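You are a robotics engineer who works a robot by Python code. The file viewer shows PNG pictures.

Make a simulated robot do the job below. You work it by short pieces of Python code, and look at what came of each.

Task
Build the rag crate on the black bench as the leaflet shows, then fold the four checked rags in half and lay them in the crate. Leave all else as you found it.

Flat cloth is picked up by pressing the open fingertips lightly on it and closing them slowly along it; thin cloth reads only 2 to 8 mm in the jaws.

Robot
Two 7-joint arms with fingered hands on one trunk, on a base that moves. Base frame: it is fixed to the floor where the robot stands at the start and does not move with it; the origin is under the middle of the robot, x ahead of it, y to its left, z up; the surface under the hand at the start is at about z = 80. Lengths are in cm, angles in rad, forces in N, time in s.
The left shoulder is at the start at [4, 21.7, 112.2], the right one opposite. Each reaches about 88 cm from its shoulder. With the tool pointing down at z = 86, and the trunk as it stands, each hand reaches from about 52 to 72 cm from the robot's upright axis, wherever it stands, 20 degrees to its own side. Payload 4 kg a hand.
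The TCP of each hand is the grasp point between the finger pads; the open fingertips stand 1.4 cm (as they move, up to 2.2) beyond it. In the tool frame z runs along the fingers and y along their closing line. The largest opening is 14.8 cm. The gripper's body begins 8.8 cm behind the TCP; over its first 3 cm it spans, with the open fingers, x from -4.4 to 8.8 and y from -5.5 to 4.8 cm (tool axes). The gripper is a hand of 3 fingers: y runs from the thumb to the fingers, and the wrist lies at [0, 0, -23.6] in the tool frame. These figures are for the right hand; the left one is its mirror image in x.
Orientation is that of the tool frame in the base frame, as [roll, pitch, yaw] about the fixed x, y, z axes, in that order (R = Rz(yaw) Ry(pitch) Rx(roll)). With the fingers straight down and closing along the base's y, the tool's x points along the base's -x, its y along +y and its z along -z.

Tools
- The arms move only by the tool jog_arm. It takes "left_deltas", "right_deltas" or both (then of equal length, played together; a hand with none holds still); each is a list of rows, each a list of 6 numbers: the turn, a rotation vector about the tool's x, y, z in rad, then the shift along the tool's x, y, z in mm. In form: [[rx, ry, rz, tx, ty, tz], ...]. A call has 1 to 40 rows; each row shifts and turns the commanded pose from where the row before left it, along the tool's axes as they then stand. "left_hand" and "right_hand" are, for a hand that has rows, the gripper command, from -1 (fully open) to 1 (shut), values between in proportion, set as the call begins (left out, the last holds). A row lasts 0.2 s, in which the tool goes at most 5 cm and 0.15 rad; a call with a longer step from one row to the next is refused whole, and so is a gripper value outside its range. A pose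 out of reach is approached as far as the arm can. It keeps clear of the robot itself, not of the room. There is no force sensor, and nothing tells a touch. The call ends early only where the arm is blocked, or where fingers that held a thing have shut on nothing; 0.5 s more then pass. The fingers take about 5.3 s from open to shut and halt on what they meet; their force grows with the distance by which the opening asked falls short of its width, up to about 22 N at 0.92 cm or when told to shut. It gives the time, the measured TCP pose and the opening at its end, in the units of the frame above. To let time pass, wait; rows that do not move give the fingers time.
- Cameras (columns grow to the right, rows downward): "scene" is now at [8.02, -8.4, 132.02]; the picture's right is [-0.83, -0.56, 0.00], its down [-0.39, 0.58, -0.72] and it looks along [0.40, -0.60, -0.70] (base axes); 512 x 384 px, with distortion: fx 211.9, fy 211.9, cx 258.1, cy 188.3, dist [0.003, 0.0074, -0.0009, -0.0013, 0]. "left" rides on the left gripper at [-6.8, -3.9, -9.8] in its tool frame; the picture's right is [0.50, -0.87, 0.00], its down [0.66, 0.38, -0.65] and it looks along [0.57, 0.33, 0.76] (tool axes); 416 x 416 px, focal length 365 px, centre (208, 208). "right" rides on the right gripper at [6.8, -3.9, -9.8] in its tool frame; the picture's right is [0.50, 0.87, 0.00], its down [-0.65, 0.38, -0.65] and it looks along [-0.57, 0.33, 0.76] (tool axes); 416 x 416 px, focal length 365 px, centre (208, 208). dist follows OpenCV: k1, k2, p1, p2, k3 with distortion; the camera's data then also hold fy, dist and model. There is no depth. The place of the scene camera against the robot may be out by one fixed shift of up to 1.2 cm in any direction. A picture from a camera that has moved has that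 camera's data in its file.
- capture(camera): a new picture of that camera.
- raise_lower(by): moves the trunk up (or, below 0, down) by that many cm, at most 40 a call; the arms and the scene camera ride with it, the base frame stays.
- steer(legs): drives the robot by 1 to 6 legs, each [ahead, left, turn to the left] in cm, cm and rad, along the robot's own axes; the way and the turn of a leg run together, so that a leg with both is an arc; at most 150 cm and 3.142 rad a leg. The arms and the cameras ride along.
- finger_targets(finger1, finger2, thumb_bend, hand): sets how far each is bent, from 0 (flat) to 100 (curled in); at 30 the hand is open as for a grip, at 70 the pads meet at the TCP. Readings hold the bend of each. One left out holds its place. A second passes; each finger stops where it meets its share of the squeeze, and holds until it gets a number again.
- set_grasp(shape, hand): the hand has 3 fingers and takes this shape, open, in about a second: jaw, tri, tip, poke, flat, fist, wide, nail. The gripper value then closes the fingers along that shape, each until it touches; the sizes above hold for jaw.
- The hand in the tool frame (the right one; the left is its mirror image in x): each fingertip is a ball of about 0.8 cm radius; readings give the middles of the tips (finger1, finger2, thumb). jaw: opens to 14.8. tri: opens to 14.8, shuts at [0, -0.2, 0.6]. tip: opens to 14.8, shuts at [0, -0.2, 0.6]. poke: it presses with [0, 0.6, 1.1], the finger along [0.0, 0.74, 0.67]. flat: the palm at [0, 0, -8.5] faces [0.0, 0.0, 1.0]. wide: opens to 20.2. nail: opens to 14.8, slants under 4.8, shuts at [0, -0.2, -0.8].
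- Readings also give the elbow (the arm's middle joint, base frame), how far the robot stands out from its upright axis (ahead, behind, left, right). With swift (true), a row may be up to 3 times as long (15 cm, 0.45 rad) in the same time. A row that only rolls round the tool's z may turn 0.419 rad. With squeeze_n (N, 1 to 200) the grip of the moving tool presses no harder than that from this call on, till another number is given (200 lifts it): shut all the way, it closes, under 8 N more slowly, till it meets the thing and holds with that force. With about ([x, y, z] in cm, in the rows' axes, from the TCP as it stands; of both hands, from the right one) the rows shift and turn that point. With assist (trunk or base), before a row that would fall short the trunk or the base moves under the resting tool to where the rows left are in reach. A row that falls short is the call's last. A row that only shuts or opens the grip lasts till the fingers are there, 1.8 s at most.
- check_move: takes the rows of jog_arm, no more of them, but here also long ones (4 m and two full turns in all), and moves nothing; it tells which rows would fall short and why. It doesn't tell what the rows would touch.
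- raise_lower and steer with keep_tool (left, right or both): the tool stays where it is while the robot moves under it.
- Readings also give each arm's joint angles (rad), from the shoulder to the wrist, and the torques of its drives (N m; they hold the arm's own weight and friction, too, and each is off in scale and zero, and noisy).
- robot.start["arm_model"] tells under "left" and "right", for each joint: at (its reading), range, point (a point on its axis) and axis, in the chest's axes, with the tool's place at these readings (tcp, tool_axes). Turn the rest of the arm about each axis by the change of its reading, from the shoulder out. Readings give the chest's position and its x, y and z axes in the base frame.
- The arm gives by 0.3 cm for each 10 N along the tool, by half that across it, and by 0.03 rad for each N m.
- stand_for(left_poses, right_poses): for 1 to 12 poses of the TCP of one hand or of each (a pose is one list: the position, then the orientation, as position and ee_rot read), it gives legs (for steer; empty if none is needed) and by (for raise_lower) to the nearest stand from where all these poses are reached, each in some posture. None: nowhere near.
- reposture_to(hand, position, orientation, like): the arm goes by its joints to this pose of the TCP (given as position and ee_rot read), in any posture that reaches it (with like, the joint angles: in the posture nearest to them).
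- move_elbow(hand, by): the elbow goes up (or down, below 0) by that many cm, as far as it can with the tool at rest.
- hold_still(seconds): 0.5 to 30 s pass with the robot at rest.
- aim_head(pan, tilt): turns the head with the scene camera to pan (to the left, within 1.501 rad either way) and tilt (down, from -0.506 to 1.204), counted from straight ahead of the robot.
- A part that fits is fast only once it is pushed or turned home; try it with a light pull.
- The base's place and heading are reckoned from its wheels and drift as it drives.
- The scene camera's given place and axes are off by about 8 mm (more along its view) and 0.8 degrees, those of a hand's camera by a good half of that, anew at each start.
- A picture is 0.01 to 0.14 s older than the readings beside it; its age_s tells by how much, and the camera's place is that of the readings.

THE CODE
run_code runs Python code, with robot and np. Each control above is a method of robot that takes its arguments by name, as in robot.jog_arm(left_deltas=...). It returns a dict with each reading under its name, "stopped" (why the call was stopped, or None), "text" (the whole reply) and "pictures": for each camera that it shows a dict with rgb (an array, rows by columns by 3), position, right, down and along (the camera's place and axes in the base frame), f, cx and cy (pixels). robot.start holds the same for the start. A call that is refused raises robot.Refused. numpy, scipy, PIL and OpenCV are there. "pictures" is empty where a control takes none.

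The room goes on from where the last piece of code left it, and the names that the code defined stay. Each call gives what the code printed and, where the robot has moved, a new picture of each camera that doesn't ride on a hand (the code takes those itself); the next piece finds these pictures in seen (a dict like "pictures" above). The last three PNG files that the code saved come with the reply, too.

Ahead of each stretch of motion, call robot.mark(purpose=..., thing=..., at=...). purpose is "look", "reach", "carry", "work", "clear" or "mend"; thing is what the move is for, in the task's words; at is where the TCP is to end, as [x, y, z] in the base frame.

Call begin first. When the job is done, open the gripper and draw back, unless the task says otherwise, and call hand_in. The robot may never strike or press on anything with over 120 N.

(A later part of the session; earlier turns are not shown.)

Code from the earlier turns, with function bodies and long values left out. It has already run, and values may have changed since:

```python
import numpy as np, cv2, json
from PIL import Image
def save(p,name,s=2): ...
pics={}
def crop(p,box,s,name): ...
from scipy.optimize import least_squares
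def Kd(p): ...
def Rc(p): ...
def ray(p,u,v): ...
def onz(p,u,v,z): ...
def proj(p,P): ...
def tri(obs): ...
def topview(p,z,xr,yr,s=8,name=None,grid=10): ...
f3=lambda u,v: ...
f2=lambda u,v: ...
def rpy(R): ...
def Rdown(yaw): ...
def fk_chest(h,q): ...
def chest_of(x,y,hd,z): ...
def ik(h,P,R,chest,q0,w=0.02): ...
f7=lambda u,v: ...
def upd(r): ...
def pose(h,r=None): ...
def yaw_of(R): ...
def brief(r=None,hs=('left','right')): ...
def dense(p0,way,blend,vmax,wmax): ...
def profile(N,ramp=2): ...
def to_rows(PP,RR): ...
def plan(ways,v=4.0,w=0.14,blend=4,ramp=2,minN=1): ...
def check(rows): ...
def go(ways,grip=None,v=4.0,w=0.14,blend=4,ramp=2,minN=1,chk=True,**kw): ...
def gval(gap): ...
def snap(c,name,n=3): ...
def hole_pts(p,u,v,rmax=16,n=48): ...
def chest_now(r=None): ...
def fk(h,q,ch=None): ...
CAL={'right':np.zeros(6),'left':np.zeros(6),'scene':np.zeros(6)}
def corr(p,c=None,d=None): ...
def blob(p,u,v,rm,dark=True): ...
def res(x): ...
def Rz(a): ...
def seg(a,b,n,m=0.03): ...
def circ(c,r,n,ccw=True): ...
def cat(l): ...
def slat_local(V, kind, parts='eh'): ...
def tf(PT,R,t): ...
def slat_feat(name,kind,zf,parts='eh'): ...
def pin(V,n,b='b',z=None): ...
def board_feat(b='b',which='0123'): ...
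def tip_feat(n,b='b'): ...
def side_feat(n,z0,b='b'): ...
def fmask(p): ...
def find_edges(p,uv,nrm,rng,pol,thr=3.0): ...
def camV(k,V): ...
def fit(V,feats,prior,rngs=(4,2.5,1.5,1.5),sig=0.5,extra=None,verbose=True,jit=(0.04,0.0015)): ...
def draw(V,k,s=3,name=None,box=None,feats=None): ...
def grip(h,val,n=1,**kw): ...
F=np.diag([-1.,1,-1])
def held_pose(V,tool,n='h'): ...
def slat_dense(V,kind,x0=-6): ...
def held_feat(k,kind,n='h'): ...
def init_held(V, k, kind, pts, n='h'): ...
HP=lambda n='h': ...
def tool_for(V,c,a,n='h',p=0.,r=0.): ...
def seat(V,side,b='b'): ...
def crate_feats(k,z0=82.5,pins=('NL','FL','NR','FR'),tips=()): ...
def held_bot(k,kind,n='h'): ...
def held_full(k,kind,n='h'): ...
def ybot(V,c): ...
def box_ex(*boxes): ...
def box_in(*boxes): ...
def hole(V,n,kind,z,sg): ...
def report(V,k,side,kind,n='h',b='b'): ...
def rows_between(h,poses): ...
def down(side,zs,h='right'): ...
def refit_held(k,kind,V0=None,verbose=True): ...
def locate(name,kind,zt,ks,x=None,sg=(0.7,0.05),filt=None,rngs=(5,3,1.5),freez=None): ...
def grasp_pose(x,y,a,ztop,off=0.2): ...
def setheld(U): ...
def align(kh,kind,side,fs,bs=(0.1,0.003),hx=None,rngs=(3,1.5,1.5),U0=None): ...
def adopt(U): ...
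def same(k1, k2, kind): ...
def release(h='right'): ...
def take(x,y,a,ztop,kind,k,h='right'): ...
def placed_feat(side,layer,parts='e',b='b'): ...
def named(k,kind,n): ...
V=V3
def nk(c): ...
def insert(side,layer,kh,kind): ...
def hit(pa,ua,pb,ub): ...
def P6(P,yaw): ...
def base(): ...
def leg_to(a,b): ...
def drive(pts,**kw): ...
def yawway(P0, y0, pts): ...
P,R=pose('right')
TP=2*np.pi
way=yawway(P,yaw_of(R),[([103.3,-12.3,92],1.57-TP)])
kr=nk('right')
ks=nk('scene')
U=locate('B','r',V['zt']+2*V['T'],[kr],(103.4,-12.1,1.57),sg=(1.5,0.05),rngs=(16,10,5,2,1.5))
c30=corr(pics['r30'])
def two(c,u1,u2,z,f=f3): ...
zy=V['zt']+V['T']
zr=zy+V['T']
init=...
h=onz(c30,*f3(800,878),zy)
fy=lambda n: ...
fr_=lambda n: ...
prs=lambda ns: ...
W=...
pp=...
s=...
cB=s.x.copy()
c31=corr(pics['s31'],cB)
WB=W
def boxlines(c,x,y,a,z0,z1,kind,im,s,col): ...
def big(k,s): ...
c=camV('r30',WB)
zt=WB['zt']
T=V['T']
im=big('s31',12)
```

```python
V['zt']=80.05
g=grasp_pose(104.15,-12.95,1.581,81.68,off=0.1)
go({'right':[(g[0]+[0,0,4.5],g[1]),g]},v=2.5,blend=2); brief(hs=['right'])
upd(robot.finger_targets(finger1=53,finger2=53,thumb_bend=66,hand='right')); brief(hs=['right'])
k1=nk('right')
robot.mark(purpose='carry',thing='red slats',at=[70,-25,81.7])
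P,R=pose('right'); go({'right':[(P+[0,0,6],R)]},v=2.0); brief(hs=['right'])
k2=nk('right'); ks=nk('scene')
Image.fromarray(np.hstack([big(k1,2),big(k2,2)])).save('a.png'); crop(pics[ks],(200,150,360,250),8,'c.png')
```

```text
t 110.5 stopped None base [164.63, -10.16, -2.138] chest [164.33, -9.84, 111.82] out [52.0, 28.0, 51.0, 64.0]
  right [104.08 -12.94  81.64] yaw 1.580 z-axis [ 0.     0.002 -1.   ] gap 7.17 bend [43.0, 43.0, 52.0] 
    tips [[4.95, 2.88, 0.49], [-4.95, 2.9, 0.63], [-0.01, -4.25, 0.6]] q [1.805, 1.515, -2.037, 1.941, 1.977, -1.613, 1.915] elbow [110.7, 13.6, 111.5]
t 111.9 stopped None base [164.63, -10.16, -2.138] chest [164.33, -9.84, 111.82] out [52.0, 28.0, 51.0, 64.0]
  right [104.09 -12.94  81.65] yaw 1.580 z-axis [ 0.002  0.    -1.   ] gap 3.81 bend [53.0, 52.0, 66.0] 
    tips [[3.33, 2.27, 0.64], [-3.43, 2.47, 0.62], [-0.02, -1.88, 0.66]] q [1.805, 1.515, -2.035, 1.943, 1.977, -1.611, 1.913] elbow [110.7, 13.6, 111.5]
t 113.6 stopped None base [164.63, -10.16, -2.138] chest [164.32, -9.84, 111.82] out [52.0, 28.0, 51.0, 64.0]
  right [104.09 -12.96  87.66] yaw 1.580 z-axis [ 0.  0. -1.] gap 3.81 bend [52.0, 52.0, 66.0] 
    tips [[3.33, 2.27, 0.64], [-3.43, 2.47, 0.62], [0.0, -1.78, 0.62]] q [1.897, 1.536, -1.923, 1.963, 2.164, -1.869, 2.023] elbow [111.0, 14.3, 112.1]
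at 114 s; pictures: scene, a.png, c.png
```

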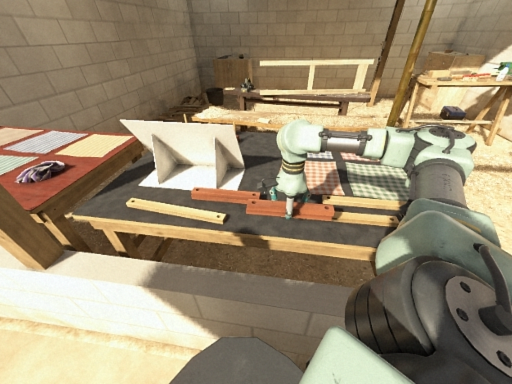

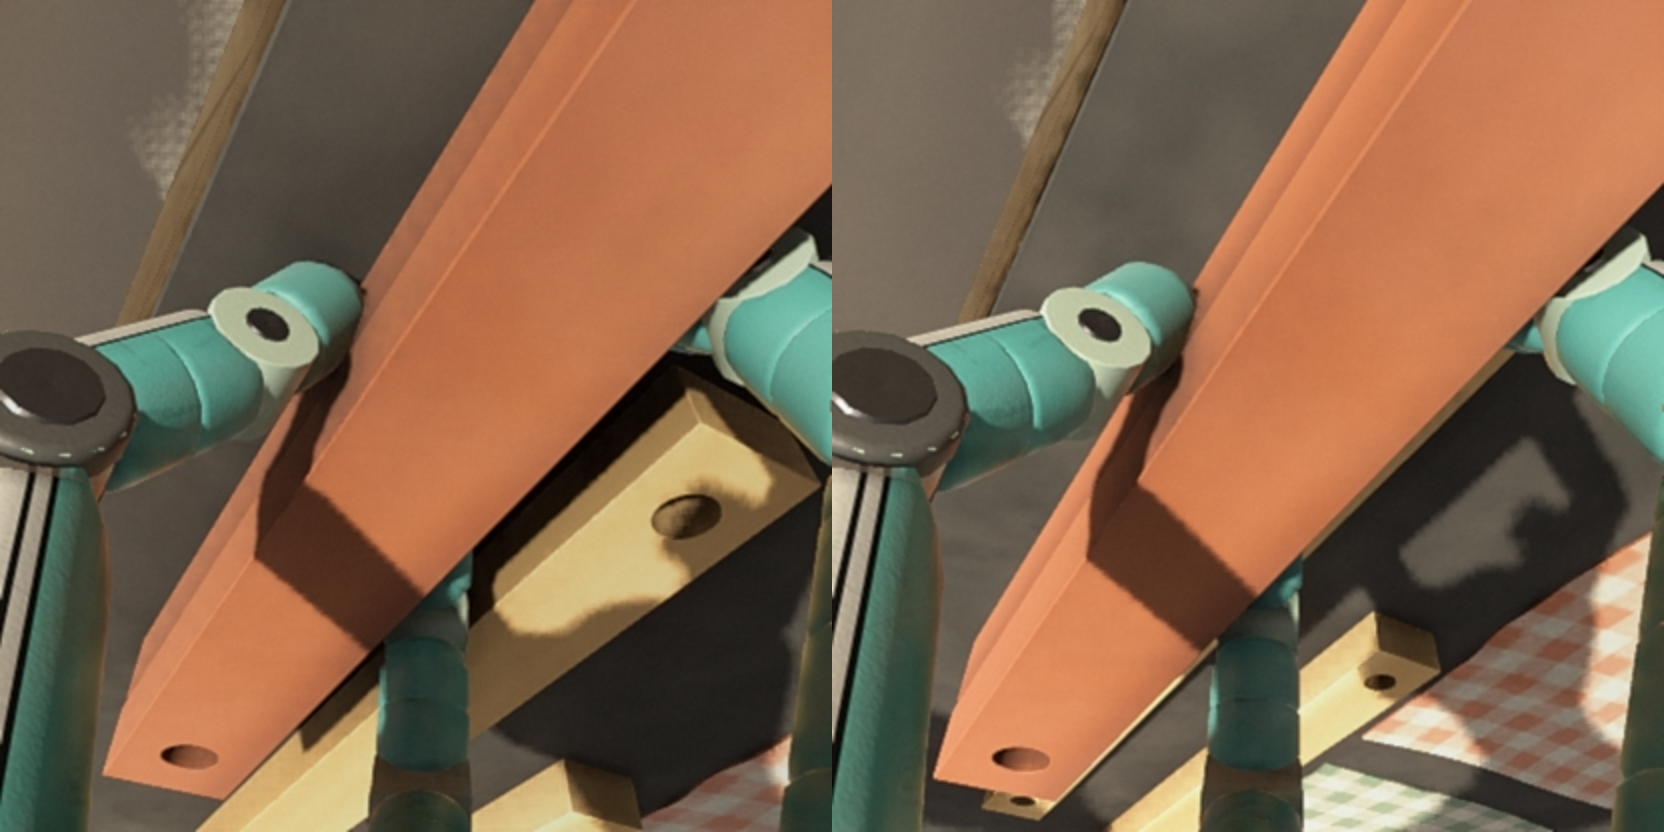

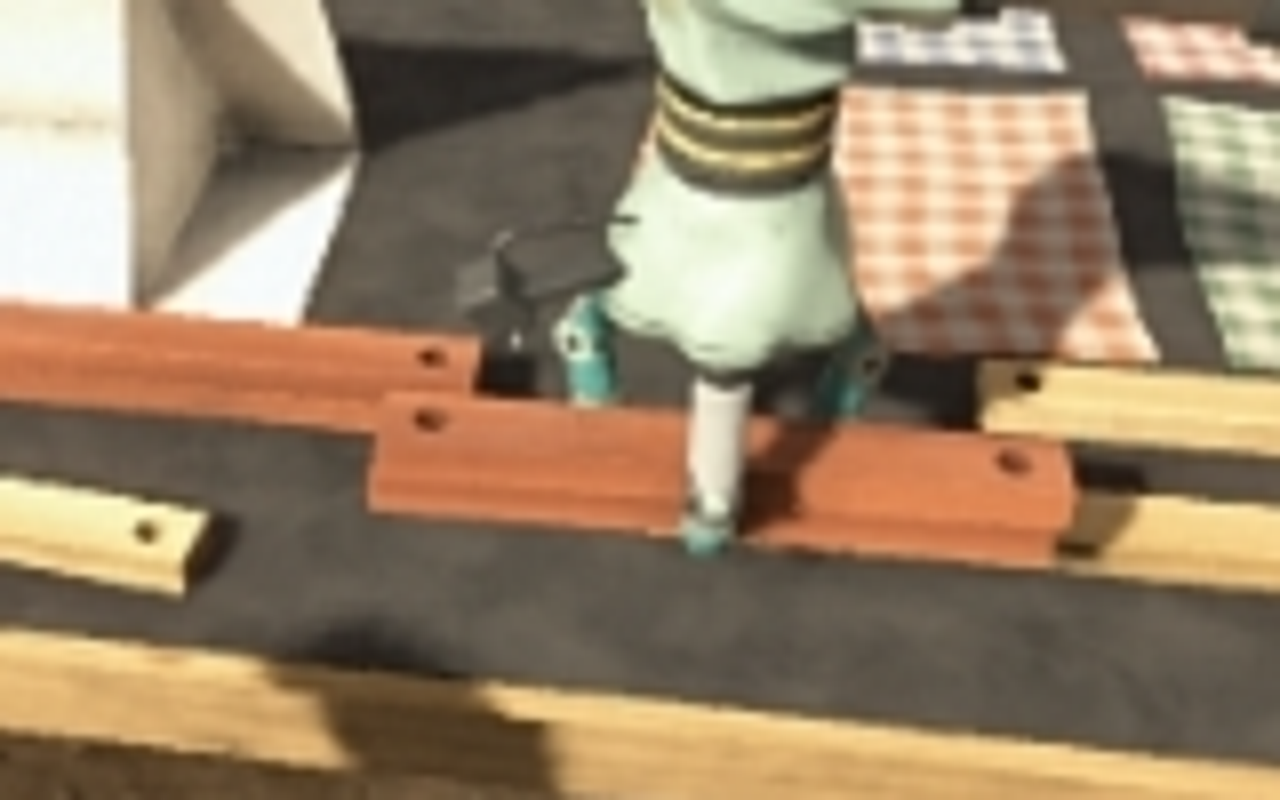

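```python
P,R=pose('right')
go({'right':[([86.5,-8.5,88.5],Rdown(np.pi))]},v=2.5,w=0.1,ramp=3); brief(hs=['right'])
drive([(152.0,-24.3,-2.12)]); brief()
k2=nk('right'); ks=nk('scene'); print(k2,ks)
save(pics[k2],'a.png'); save(pics[ks],'c.png',3)
```

```text
t 117.9 stopped None base [164.63, -10.16, -2.138] chest [164.29, -9.84, 111.87] out [52.0, 28.0, 51.0, 72.0]
  right [86.42 -8.51 88.41] yaw -3.142 z-axis [ 0.002  0.004 -1.   ] gap 3.81 bend [52.0, 52.0, 66.0] 
    tips [[3.33, 2.27, 0.64], [-3.43, 2.47, 0.62], [0.0, -1.78, 0.62]] q [1.759, 1.365, -1.819, 1.119, 2.22, -1.855, -0.225] elbow [108.8, 8.5, 113.0]
[[18.684 -3.223  0.018]]
t 120.0 stopped None base [152.22, -24.0, -2.116] chest [151.76, -24.18, 111.87] out [52.0, 28.0, 50.0, 72.0]
  left [145.39 -69.57  97.62] yaw -2.116 z-axis [ 0.002  0.001 -1.   ] gap 14.8 bend [30.0, 30.0, 30.0] 
    tips [[-7.05, 4.08, 0.59], [7.1, 4.1, 0.58], [0.07, -8.18, 0.56]] q [1.944, 0.73, -1.749, 2.042, -1.869, 1.833, -0.869] elbow [173.2, -73.5, 122.0]
  right [ 73.94 -24.18  88.33] yaw -3.126 z-axis [ 0.002  0.004 -1.   ] gap 3.81 bend [52.0, 52.0, 66.0] 
    tips [[3.33, 2.27, 0.64], [-3.43, 2.47, 0.62], [0.0, -1.78, 0.62]] q [1.758, 1.365, -1.82, 1.122, 2.22, -1.854, -0.222] elbow [96.0, -6.7, 113.0]
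r35 s36
at 120 s; pictures: scene, a.png, c.png
```

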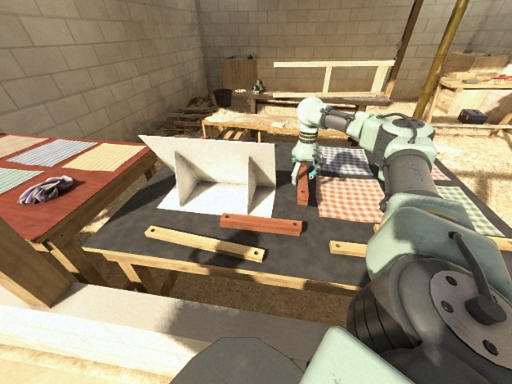

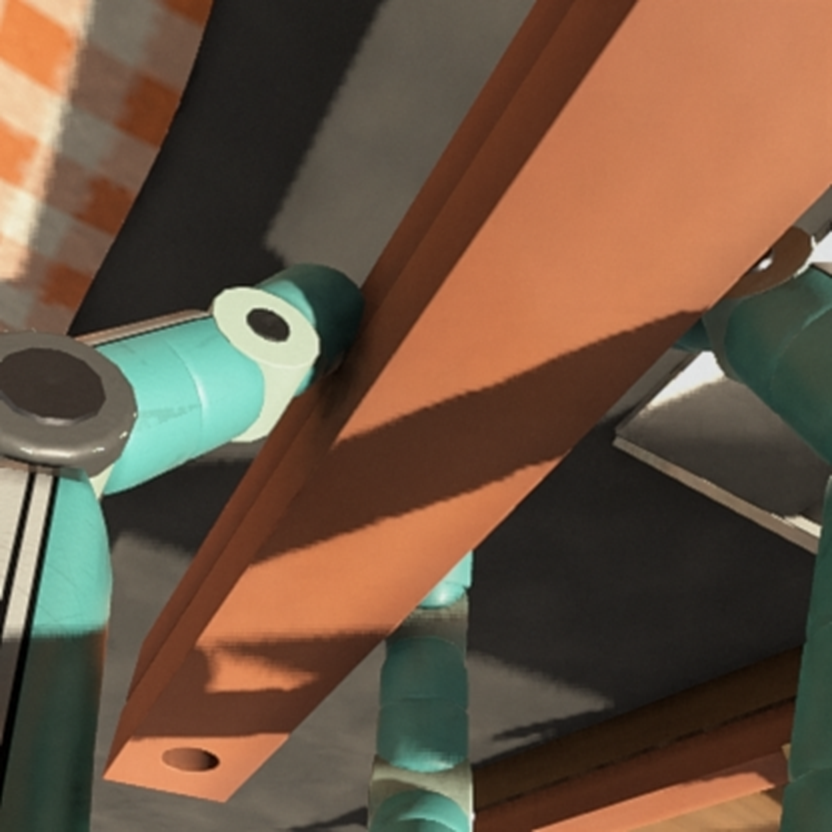

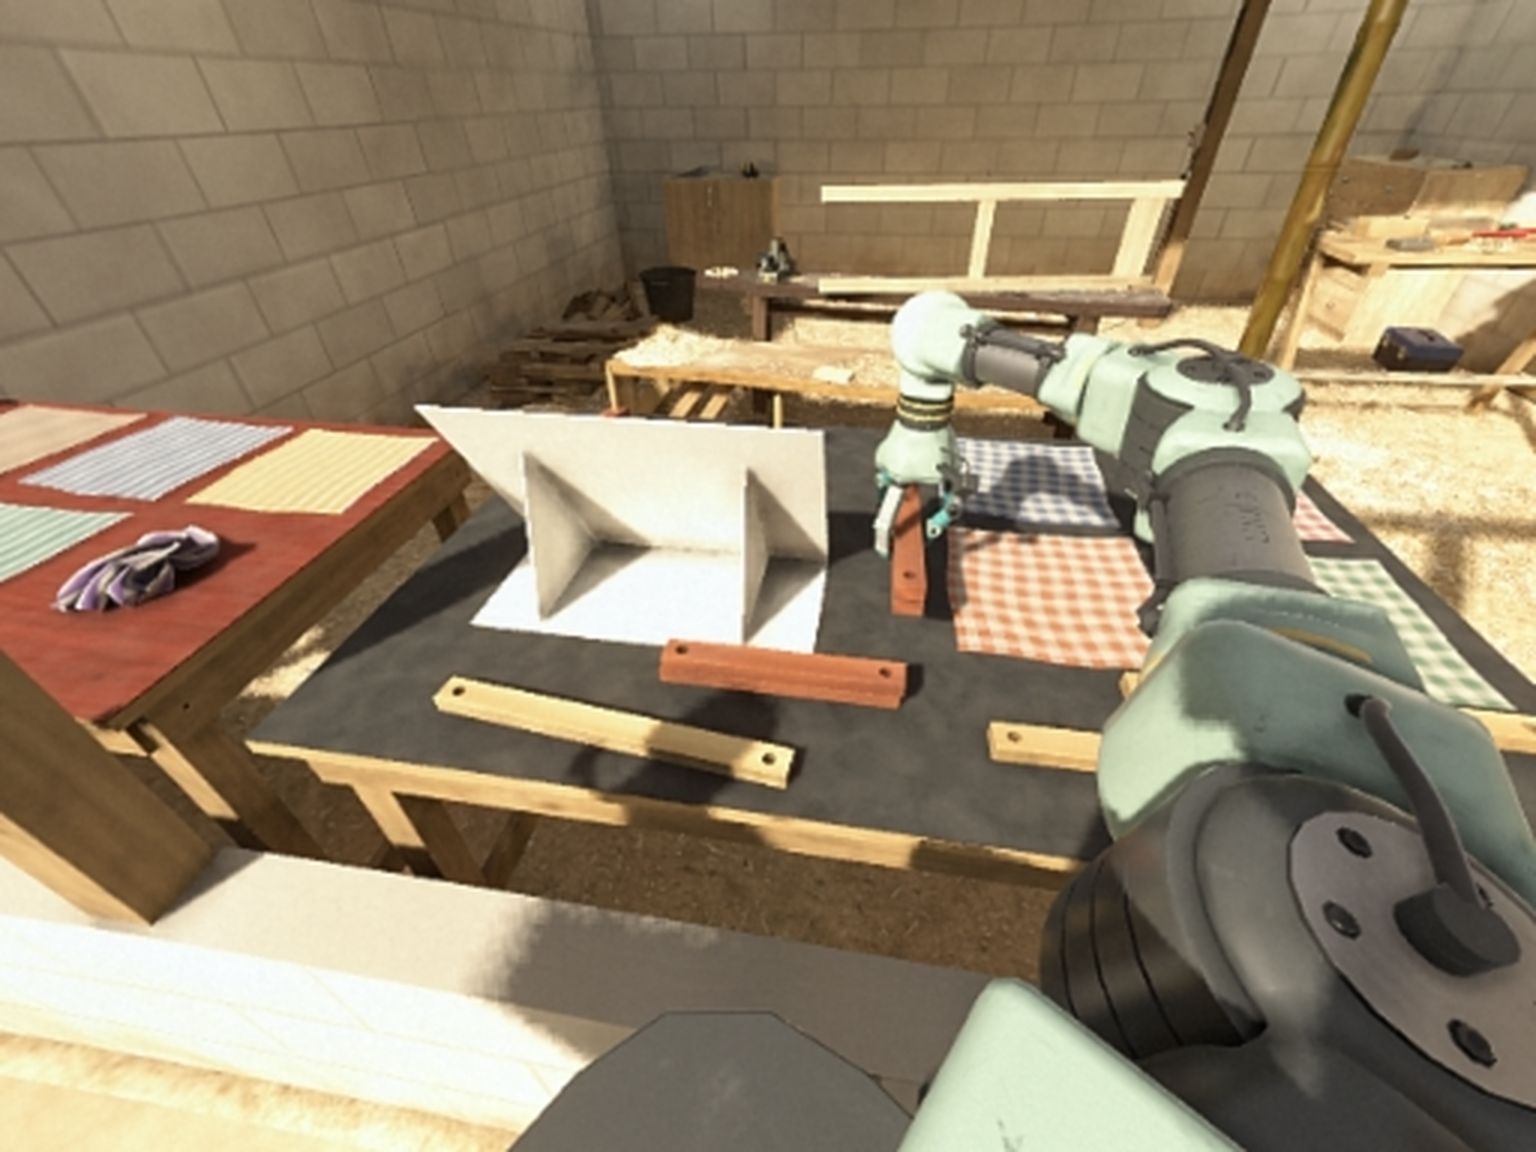

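```python
c36=corr(pics['s36'],cB); zy=V['zt']+V['T']; zr=zy+V['T']
Cg=two(c36,(680,650),(885,673),zr); Qg=two(c36,(457,691),(768,759),zy); print('C',Cg,'Q',Qg,'Y3r',onz(c36,*f3(1013,737),zy))
for n,uv,z in [('leaf front',(828,561),80.3),('leaf foot',(812,650),80.3),('gusset',(745,640),80.3),('leaf top',(823,431),106.4),('orange',(957,650),80.2),('orange2',(948,531),80.2)]: print(n,onz(c36,*f3(*uv),z))
print('leaf corner by hand camera',onz(corr(pics['r35']),*f2(615,440),80.4))
for x in (70,69,68):
    print(x,check(plan({'right':[([x,-24.5,86],Rdown(np.pi)),([x,-24.5,81.7],Rdown(np.pi))]},v=2)))
```

```text
spacing 22.022621093248446
spacing 33.895130700501255
C [np.float64(93.46512400070374), np.float64(-36.81685403388317), np.float64(1.5843021305329261)] Q [np.float64(103.11571529602847), np.float64(-52.94795220416273), np.float64(1.4882529155282636)] Y3r [ 98.027 -13.189  81.783]
leaf front [ 70.571 -34.215  80.3  ]
leaf foot [ 87.985 -34.081  80.3  ]
gusset [ 87.648 -42.064  80.3  ]
leaf top [ 85.466 -33.992 106.4  ]
orange [ 85.112 -17.64   80.2  ]
orange2 [ 60.308 -17.82   80.2  ]
leaf corner by hand camera [ 70.362 -34.294  80.4  ]
70 (7, 'every row is in reach\nright fingertips at the last pose, as now bent (base frame): [[73.3, -26.8, 81.2], [66.7, -26.9, 81.2], [70.0, -22.7, 81.1]]')
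69 (7, 'every row is in reach\nright fingertips at the last pose, as now bent (base frame): [[72.4, -26.8, 81.2], [65.8, -26.9, 81.2], [69.1, -22.7, 81.1]]')
68 (8, 'every row is in reach\nright fingertips at the last pose, as now bent (base frame): [[71.4, -26.8, 81.2], [64.8, -26.9, 81.2], [68.1, -22.7, 81.1]]')
at 120 s; pictures: scene
```

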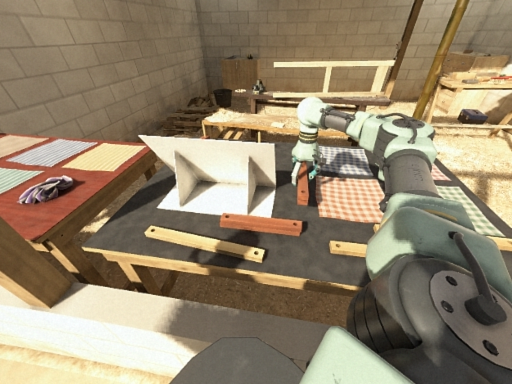

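```python
SX,SY=69.3,-24.5
go({'right':[([SX,SY,86],Rdown(np.pi)),([SX,SY,81.68],Rdown(np.pi))]},v=1.6,blend=2,ramp=3); brief(hs=['right'])
robot.mark(purpose='clear',thing='red slats',at=[SX+3,SY,90])
release(); k1=nk('right')
P,R=pose('right')
robot.mark(purpose='reach',thing='yellow slat',at=[103.1,-52.9,81.8])
go({'right':[(P+[0,-0.3,1],R),(P+[0,-0.3,8.5],R),([96,-21,92],Rdown(2.0)),([102,-36,92],Rdown(1.55))]},v=4,w=0.13,blend=[0.4,4,8,0]); brief(hs=['right'])
k2=nk('right'); ks=nk('scene'); print(k1,k2,ks)
Image.fromarray(np.hstack([big(k1,2),big(k2,2)])).save('a.png'); save(pics[ks],'c.png',3)
```

```text
t 122.6 stopped None base [152.23, -23.99, -2.116] chest [151.79, -24.13, 111.87] out [52.0, 28.0, 51.0, 76.0]
  right [ 69.31 -24.49  81.75] yaw 3.140 z-axis [ 0.     0.004 -1.   ] gap 3.81 bend [52.0, 52.0, 66.0] 
    tips [[3.33, 2.27, 0.64], [-3.43, 2.47, 0.62], [0.0, -1.78, 0.62]] q [1.499, 1.173, -1.773, 0.668, 2.264, -1.656, -0.564] elbow [94.9, -13.7, 110.0]
t 128.6 stopped None base [152.23, -23.99, -2.116] chest [151.85, -24.14, 111.57] out [52.0, 28.0, 51.0, 63.0]
  right [102.01 -35.85  91.9 ] yaw 1.557 z-axis [ 0.    -0.004 -1.   ] gap 7.14 bend [43.0, 43.0, 52.0] 
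    tips [[4.96, 2.92, 0.67], [-5.05, 2.88, 0.7], [0.02, -4.11, 0.57]] q [1.908, 1.309, -1.822, 2.203, 2.3, -1.918, 2.543] elbow [95.7, -8.4, 114.9]
r37 r38 s39
at 129 s; pictures: scene, a.png, c.png
```

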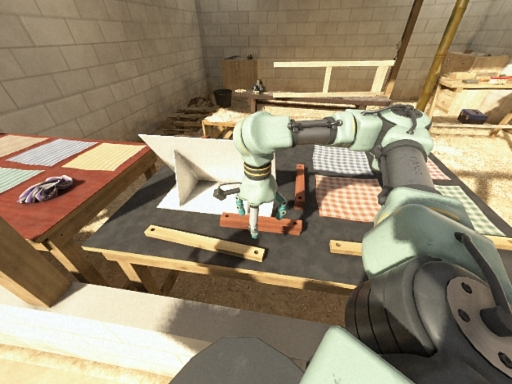

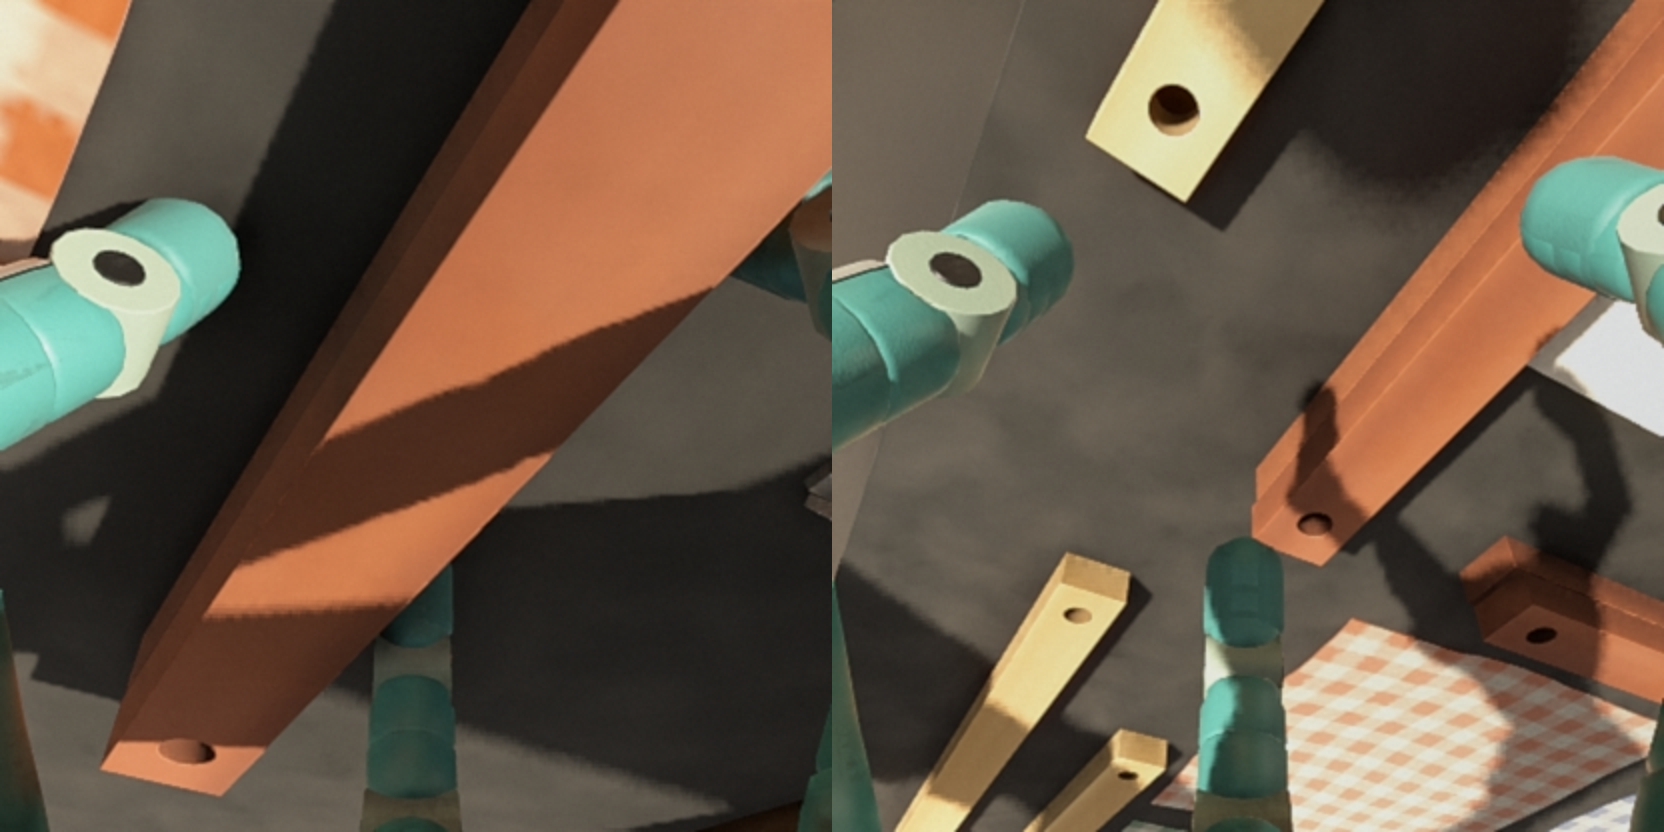

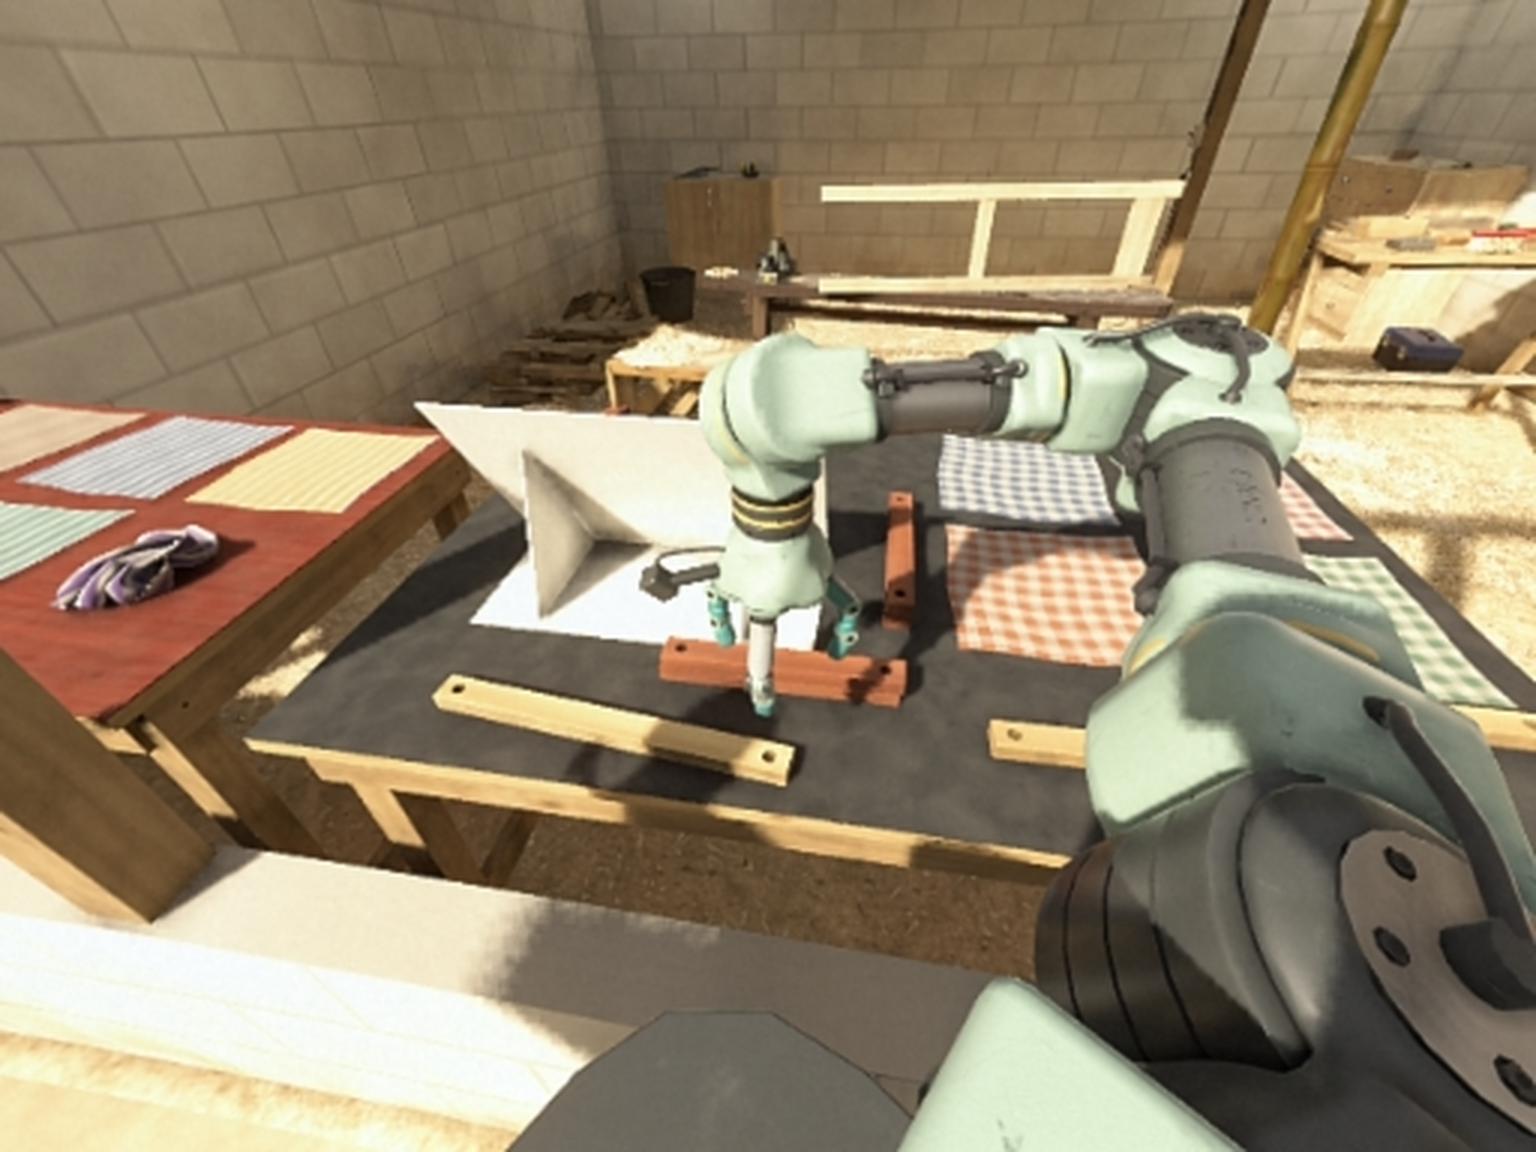

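```python
W=dict(V)
init={'S':[SX,SY-0.2,np.pi],'P':[WB['Px']+0.4,WB['Py'],WB['Pa']],'O':[WB['Ox']+0.4,WB['Oy'],WB['Oa']],'C':Cg,'Q':Qg}
for n,x in init.items(): W.update({n+'x':x[0],n+'y':x[1],n+'a':x[2]})
for i in range(6): W['cs%d'%i]=cB[i]
fs=[('r38',fy('Q'),1),('r38',fy('P'),1),('r38',fy('O'),1),('r38',fr_('C'),1),('r38',fr_('S'),1),('r37',fr_('S'),1),('s39',fy('Q'),1),('s39',fr_('S'),1),('s36',fy('Q'),1),('s36',fr_('C'),1),('s36',fy('P'),1,box_in((320,230,358,260)))]
p_=prs('SPOCQ'); p_.update({'cs%d'%i:(None,0.4 if i<3 else 0.006) for i in range(6)})
W=fit(W,fs,p_,rngs=(8,4,2,1.5),jit=(0.04,0.0015)); WS=W; cB=np.array([W['cs%d'%i] for i in range(6)])
Image.fromarray(np.hstack([draw(W,'r37',2),draw(W,'r38',2)])).save('b.png')
g=grasp_pose(W['Qx'],W['Qy'],W['Qa'],zy,off=0.1)
go({'right':[(g[0]+[0,2,8],g[1]),(g[0]+[0,0,4.5],g[1])]},v=3); brief(hs=['right'])
k2=nk('right'); ks=nk('scene'); print(k2,ks)
U=locate('Q','y',zy,[k2],(W['Qx'],W['Qy'],W['Qa'])); draw(U,k2,2,'a.png'); crop(pics[ks],(120,80,420,280),5,'c.png')
```

```text
n 473 med|r| 0.19 out>1: 8
Sx=69.0819(0.0577)  Sy=-24.7524(0.0382)  Px=97.7817(0.0675)  Py=3.6424(0.3820)  Ox=88.1939(0.3234)  Oy=18.5304(0.2109)  Cx=93.1170(0.0411)  Cy=-36.8128(0.0410)  Qx=102.7452(0.0964)  Qy=-53.1121(0.1421)  Sa=3.1537(0.0016)  Pa=1.5931(0.0024)  Oa=1.5760(0.0348)  Ca=1.5814(0.0019)  Qa=1.4097(0.0042)  cs0=-0.6812(0.2356)  cs1=0.4842(0.2032)  cs2=0.6083(0.1658)  cs3=0.0045(0.0028)  cs4=-0.0066(0.0031)  cs5=0.0107(0.0025)
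t 130.9 stopped None base [152.23, -23.99, -2.116] chest [151.85, -24.19, 112.22] out [59.0, 28.0, 51.0, 54.0]
  right [102.6  -53.09  86.31] yaw 1.405 z-axis [ 0.002  0.003 -1.   ] gap 7.14 bend [43.0, 43.0, 52.0] 
    tips [[4.96, 2.92, 0.67], [-5.05, 2.88, 0.7], [0.02, -4.11, 0.57]] q [1.688, 0.827, -1.82, 1.733, 2.131, -1.676, 2.59] elbow [96.2, -26.2, 114.6]
r40 s41
n 22 med|r| 0.32 out>1: 6
Qx=102.7841(0.0111)  Qy=-52.9786(0.0312)  Qa=1.4360(0.0016)
at 131 s; pictures: scene, b.png, a.png, c.png
```

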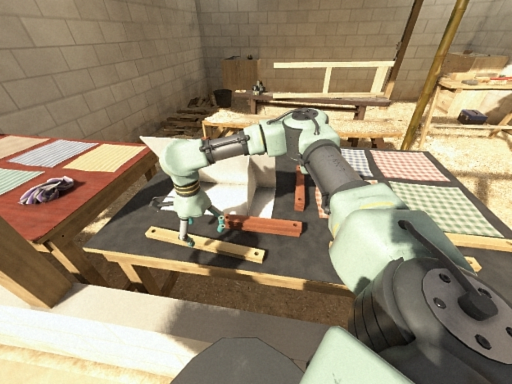

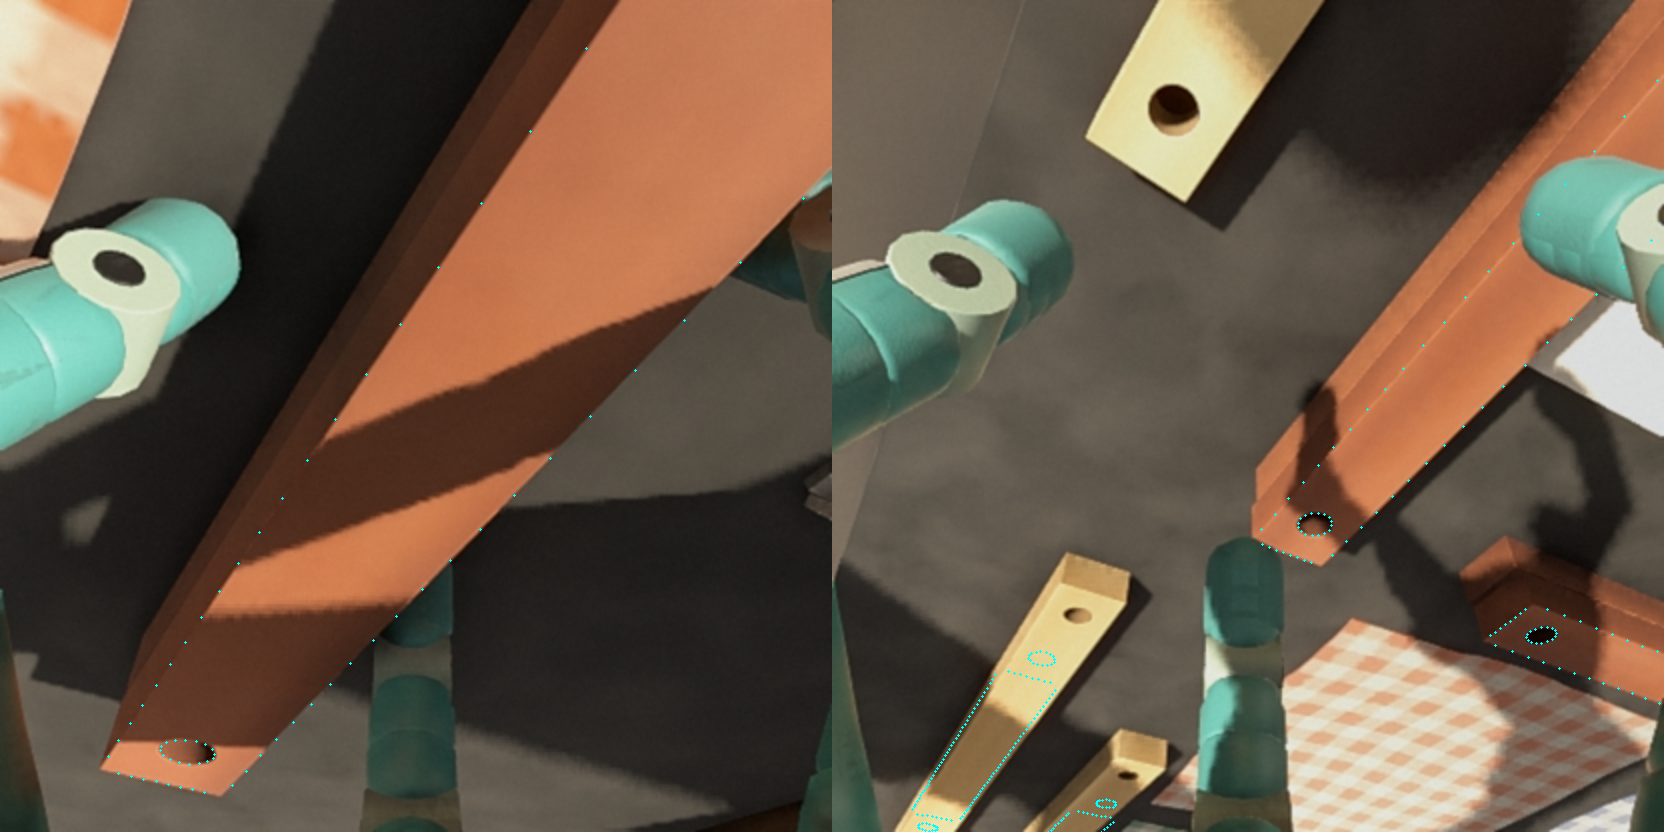

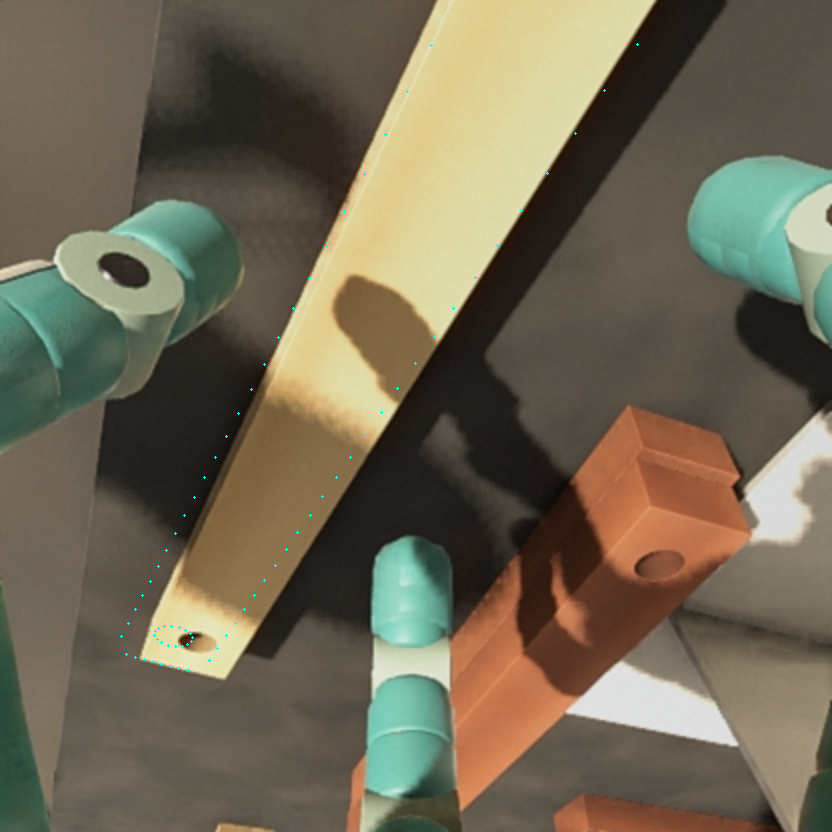

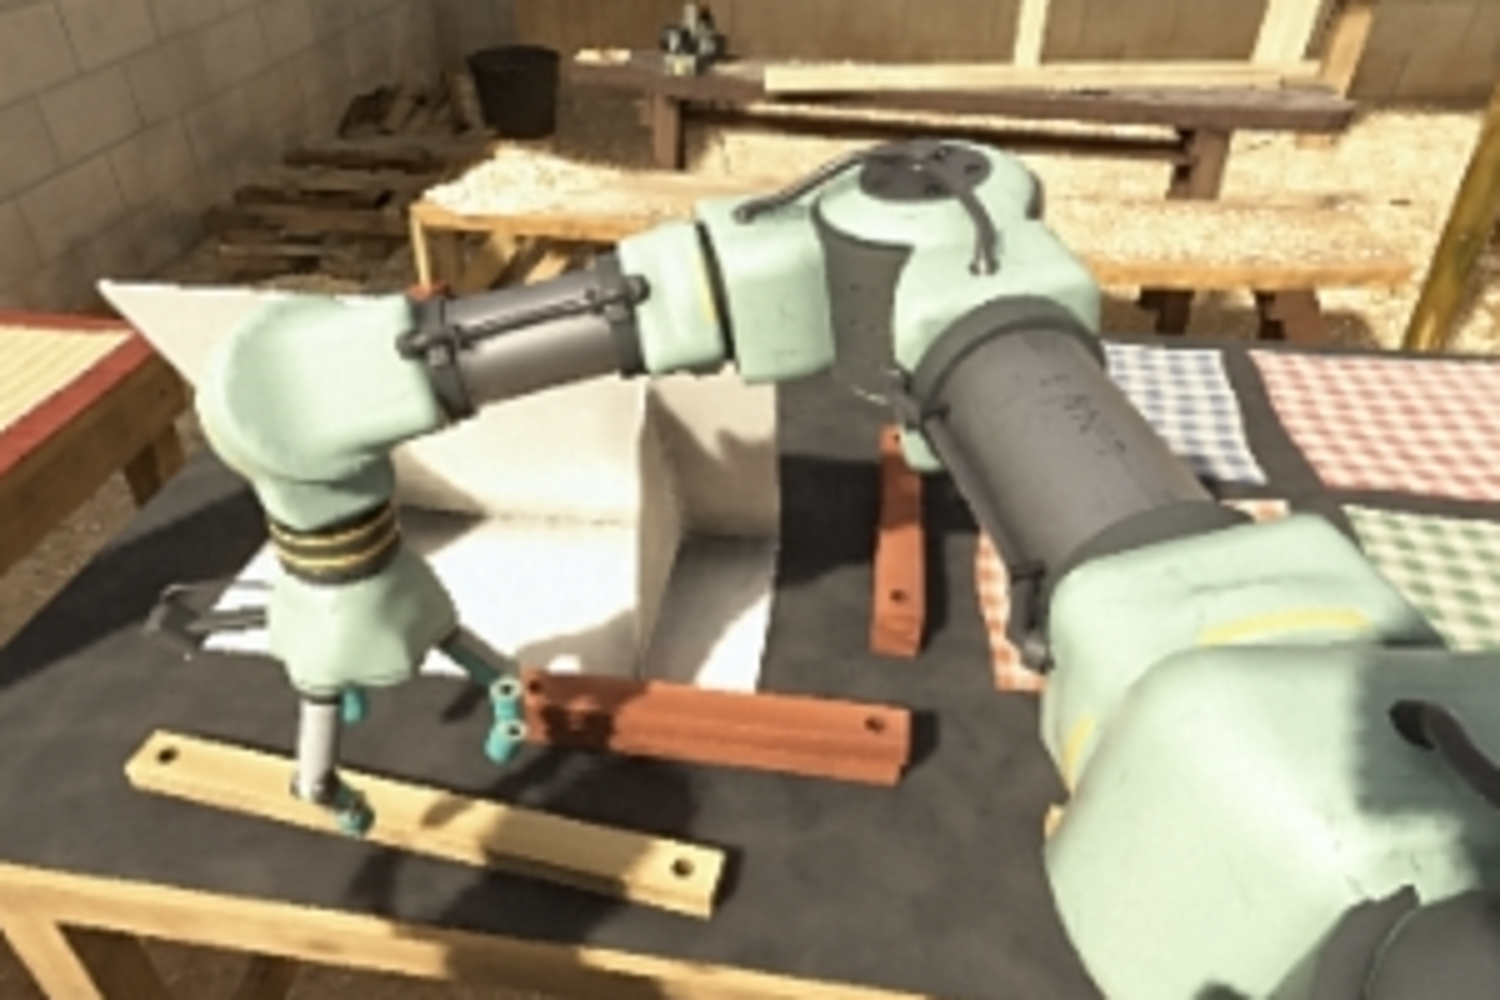

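```python
print(V['Sy'])
W=dict(V)
init={'G':[WS['Sx'],WS['Sy'],WS['Sa']],'P':[WB['Px']+0.3,WB['Py'],WB['Pa']],'O':[WB['Ox']+0.3,WB['Oy'],WB['Oa']],'C':[WS['Cx'],WS['Cy'],WS['Ca']],'Q':[102.85,-52.95,1.483]}
for n,x in init.items(): W.update({n+'x':x[0],n+'y':x[1],n+'a':x[2]})
for i in range(6): W['cs%d'%i]=cB[i]
fs=[('r38',fy('Q'),1),('r38',fy('P'),1),('r38',fy('O'),1),('r38',fr_('C'),1),('r38',fr_('G'),1),('r37',fr_('G'),1),('r40',fy('Q'),1),('r40',fr_('C'),1),('s39',fy('Q'),1),('s39',fr_('G'),1),('s36',fy('Q'),1),('s36',fr_('C'),1),('s36',fy('P'),1,box_in((320,230,358,260)))]
p_=prs('GPOCQ'); p_.update({'cs%d'%i:(None,0.4 if i<3 else 0.006) for i in range(6)}); p_['zt']=(None,0.15)
W=fit(W,fs,p_,rngs=(6,3,2,1.5),jit=(0.04,0.0015)); WS=W; cB=np.array([W['cs%d'%i] for i in range(6)])
im=draw(W,'r40',2); c=camV('r40',W); boxlines(c,W['Cx'],W['Cy'],W['Ca'],W['zt'],W['zt']+T,'r',im,2,(0,0,255)); boxlines(c,W['Cx'],W['Cy'],W['Ca'],W['zt']+T,W['zt']+2*T,'r',im,2,(0,255,0))
Image.fromarray(np.hstack([draw(W,'r38',2),im])).save('b.png')
```

```text
33.99296400041512
n 883 med|r| 0.11 out>1: 4
Gx=69.1050(0.0510)  Gy=-24.7387(0.0346)  Px=97.5529(0.0596)  Py=3.7501(0.0466)  Ox=88.6526(0.1118)  Oy=18.3184(0.0849)  Cx=93.0973(0.0340)  Cy=-36.8114(0.0294)  Qx=102.6973(0.0299)  Qy=-53.1147(0.0299)  Ga=3.1533(0.0015)  Pa=1.5900(0.0014)  Oa=1.5781(0.0056)  Ca=1.5787(0.0013)  Qa=1.4806(0.0011)  cs0=-0.9272(0.1386)  cs1=0.4065(0.1544)  cs2=0.4231(0.0697)  cs3=0.0040(0.0023)  cs4=-0.0038(0.0020)  cs5=0.0136(0.0014)  zt=80.0697(0.0307)
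at 131 s; pictures: b.png
```

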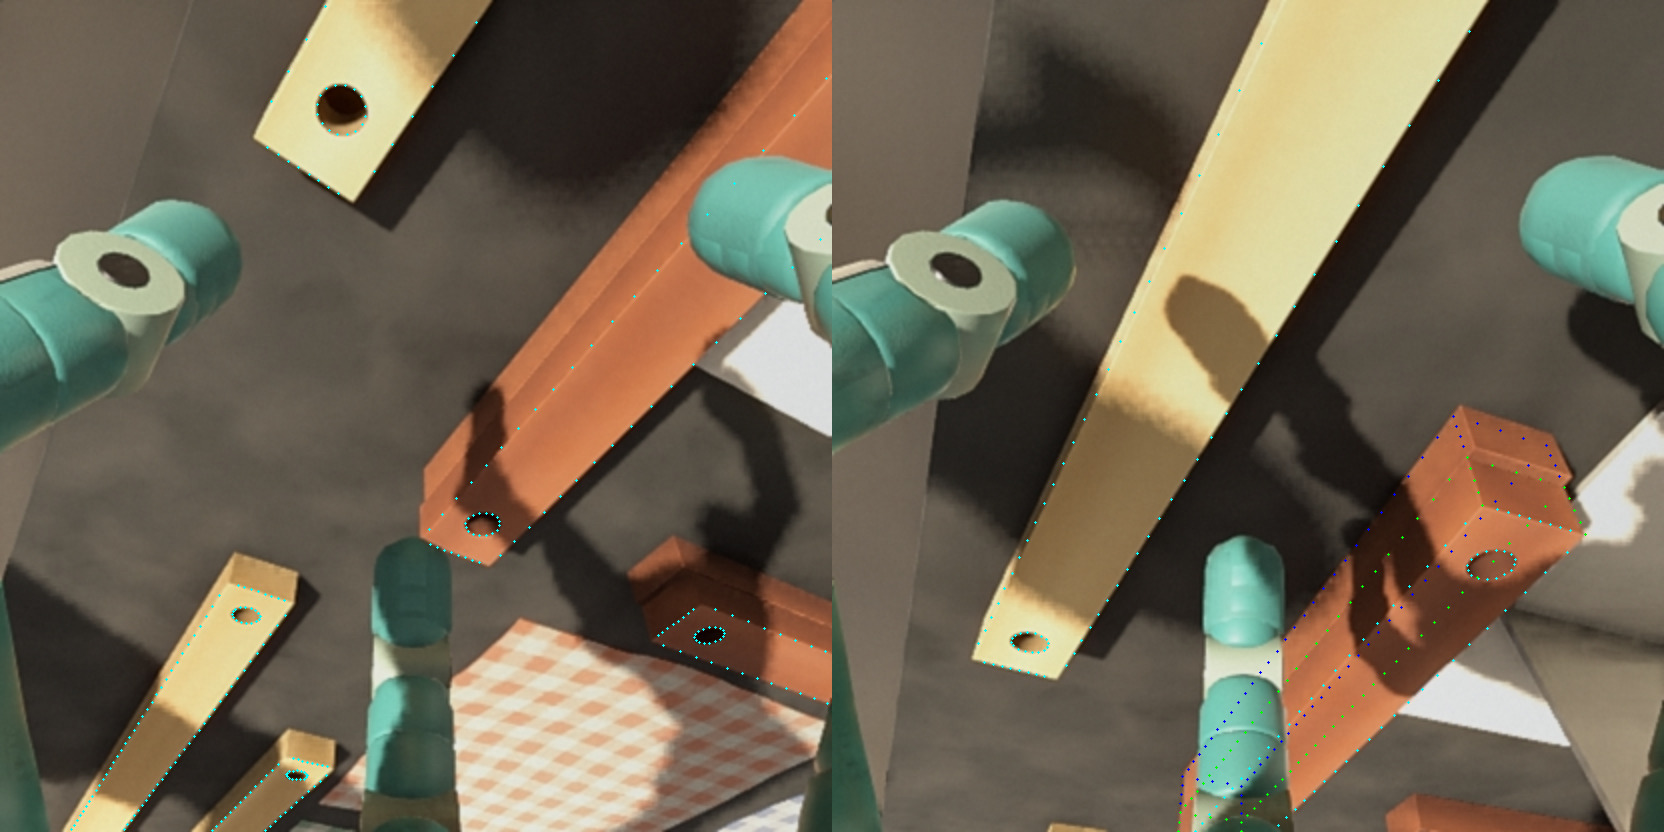

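```python
def take2(x,y,a,ztop,kind,h='right',via=None):
    g=grasp_pose(x,y,a,ztop-0.03,off=0.1)
    go({h:(via or [])+[g]},v=2.5 if not via else 3.5,blend=3)
    upd(robot.finger_targets(finger1=53,finger2=53,thumb_bend=66,hand=h)); brief(hs=[h])
    k=nk(h); P,R=pose(h); hx=((R@F).T@(np.array([x,y,ztop])-P))[0]
    V.update(hx=hx,hy=0.3,hz=0.03,hr=-0.02,hp=0,ha=0.0); pr=HP(); pr['hx']=(hx,0.1); pr['hz']=(ztop-P[2],0.1); pr['hr']=(-0.02,0.03); pr['hp']=(0,0.01)
    U=fit(V,[(k,held_feat(k,kind),1)],pr,jit=None,rngs=(8,5,3,1.5)); draw(U,k,2,'a.png'); setheld(U); return k
take2(WS['Qx'],WS['Qy'],WS['Qa'],zy,'y')
```

```text
t 133.5 stopped None base [152.23, -23.99, -2.116] chest [151.86, -24.19, 112.22] out [58.0, 28.0, 51.0, 54.0]
  right [102.59 -53.1   81.74] yaw 1.480 z-axis [-0.001 -0.005 -1.   ] gap 3.88 bend [52.0, 52.0, 66.0] 
    tips [[3.35, 2.32, 0.62], [-3.48, 2.26, 0.61], [-0.02, -1.89, 0.77]] q [1.581, 0.824, -1.808, 1.719, 2.012, -1.595, 2.489] elbow [96.2, -26.4, 111.7]
n 88 med|r| 0.10 out>1: 1
hx=0.0145(0.0823)  hy=0.2289(0.0145)  hz=0.0586(0.0389)  hr=-0.0196(0.0092)  hp=-0.0075(0.0020)  ha=0.0050(0.0010)
at 133 s; pictures: scene, a.png
```

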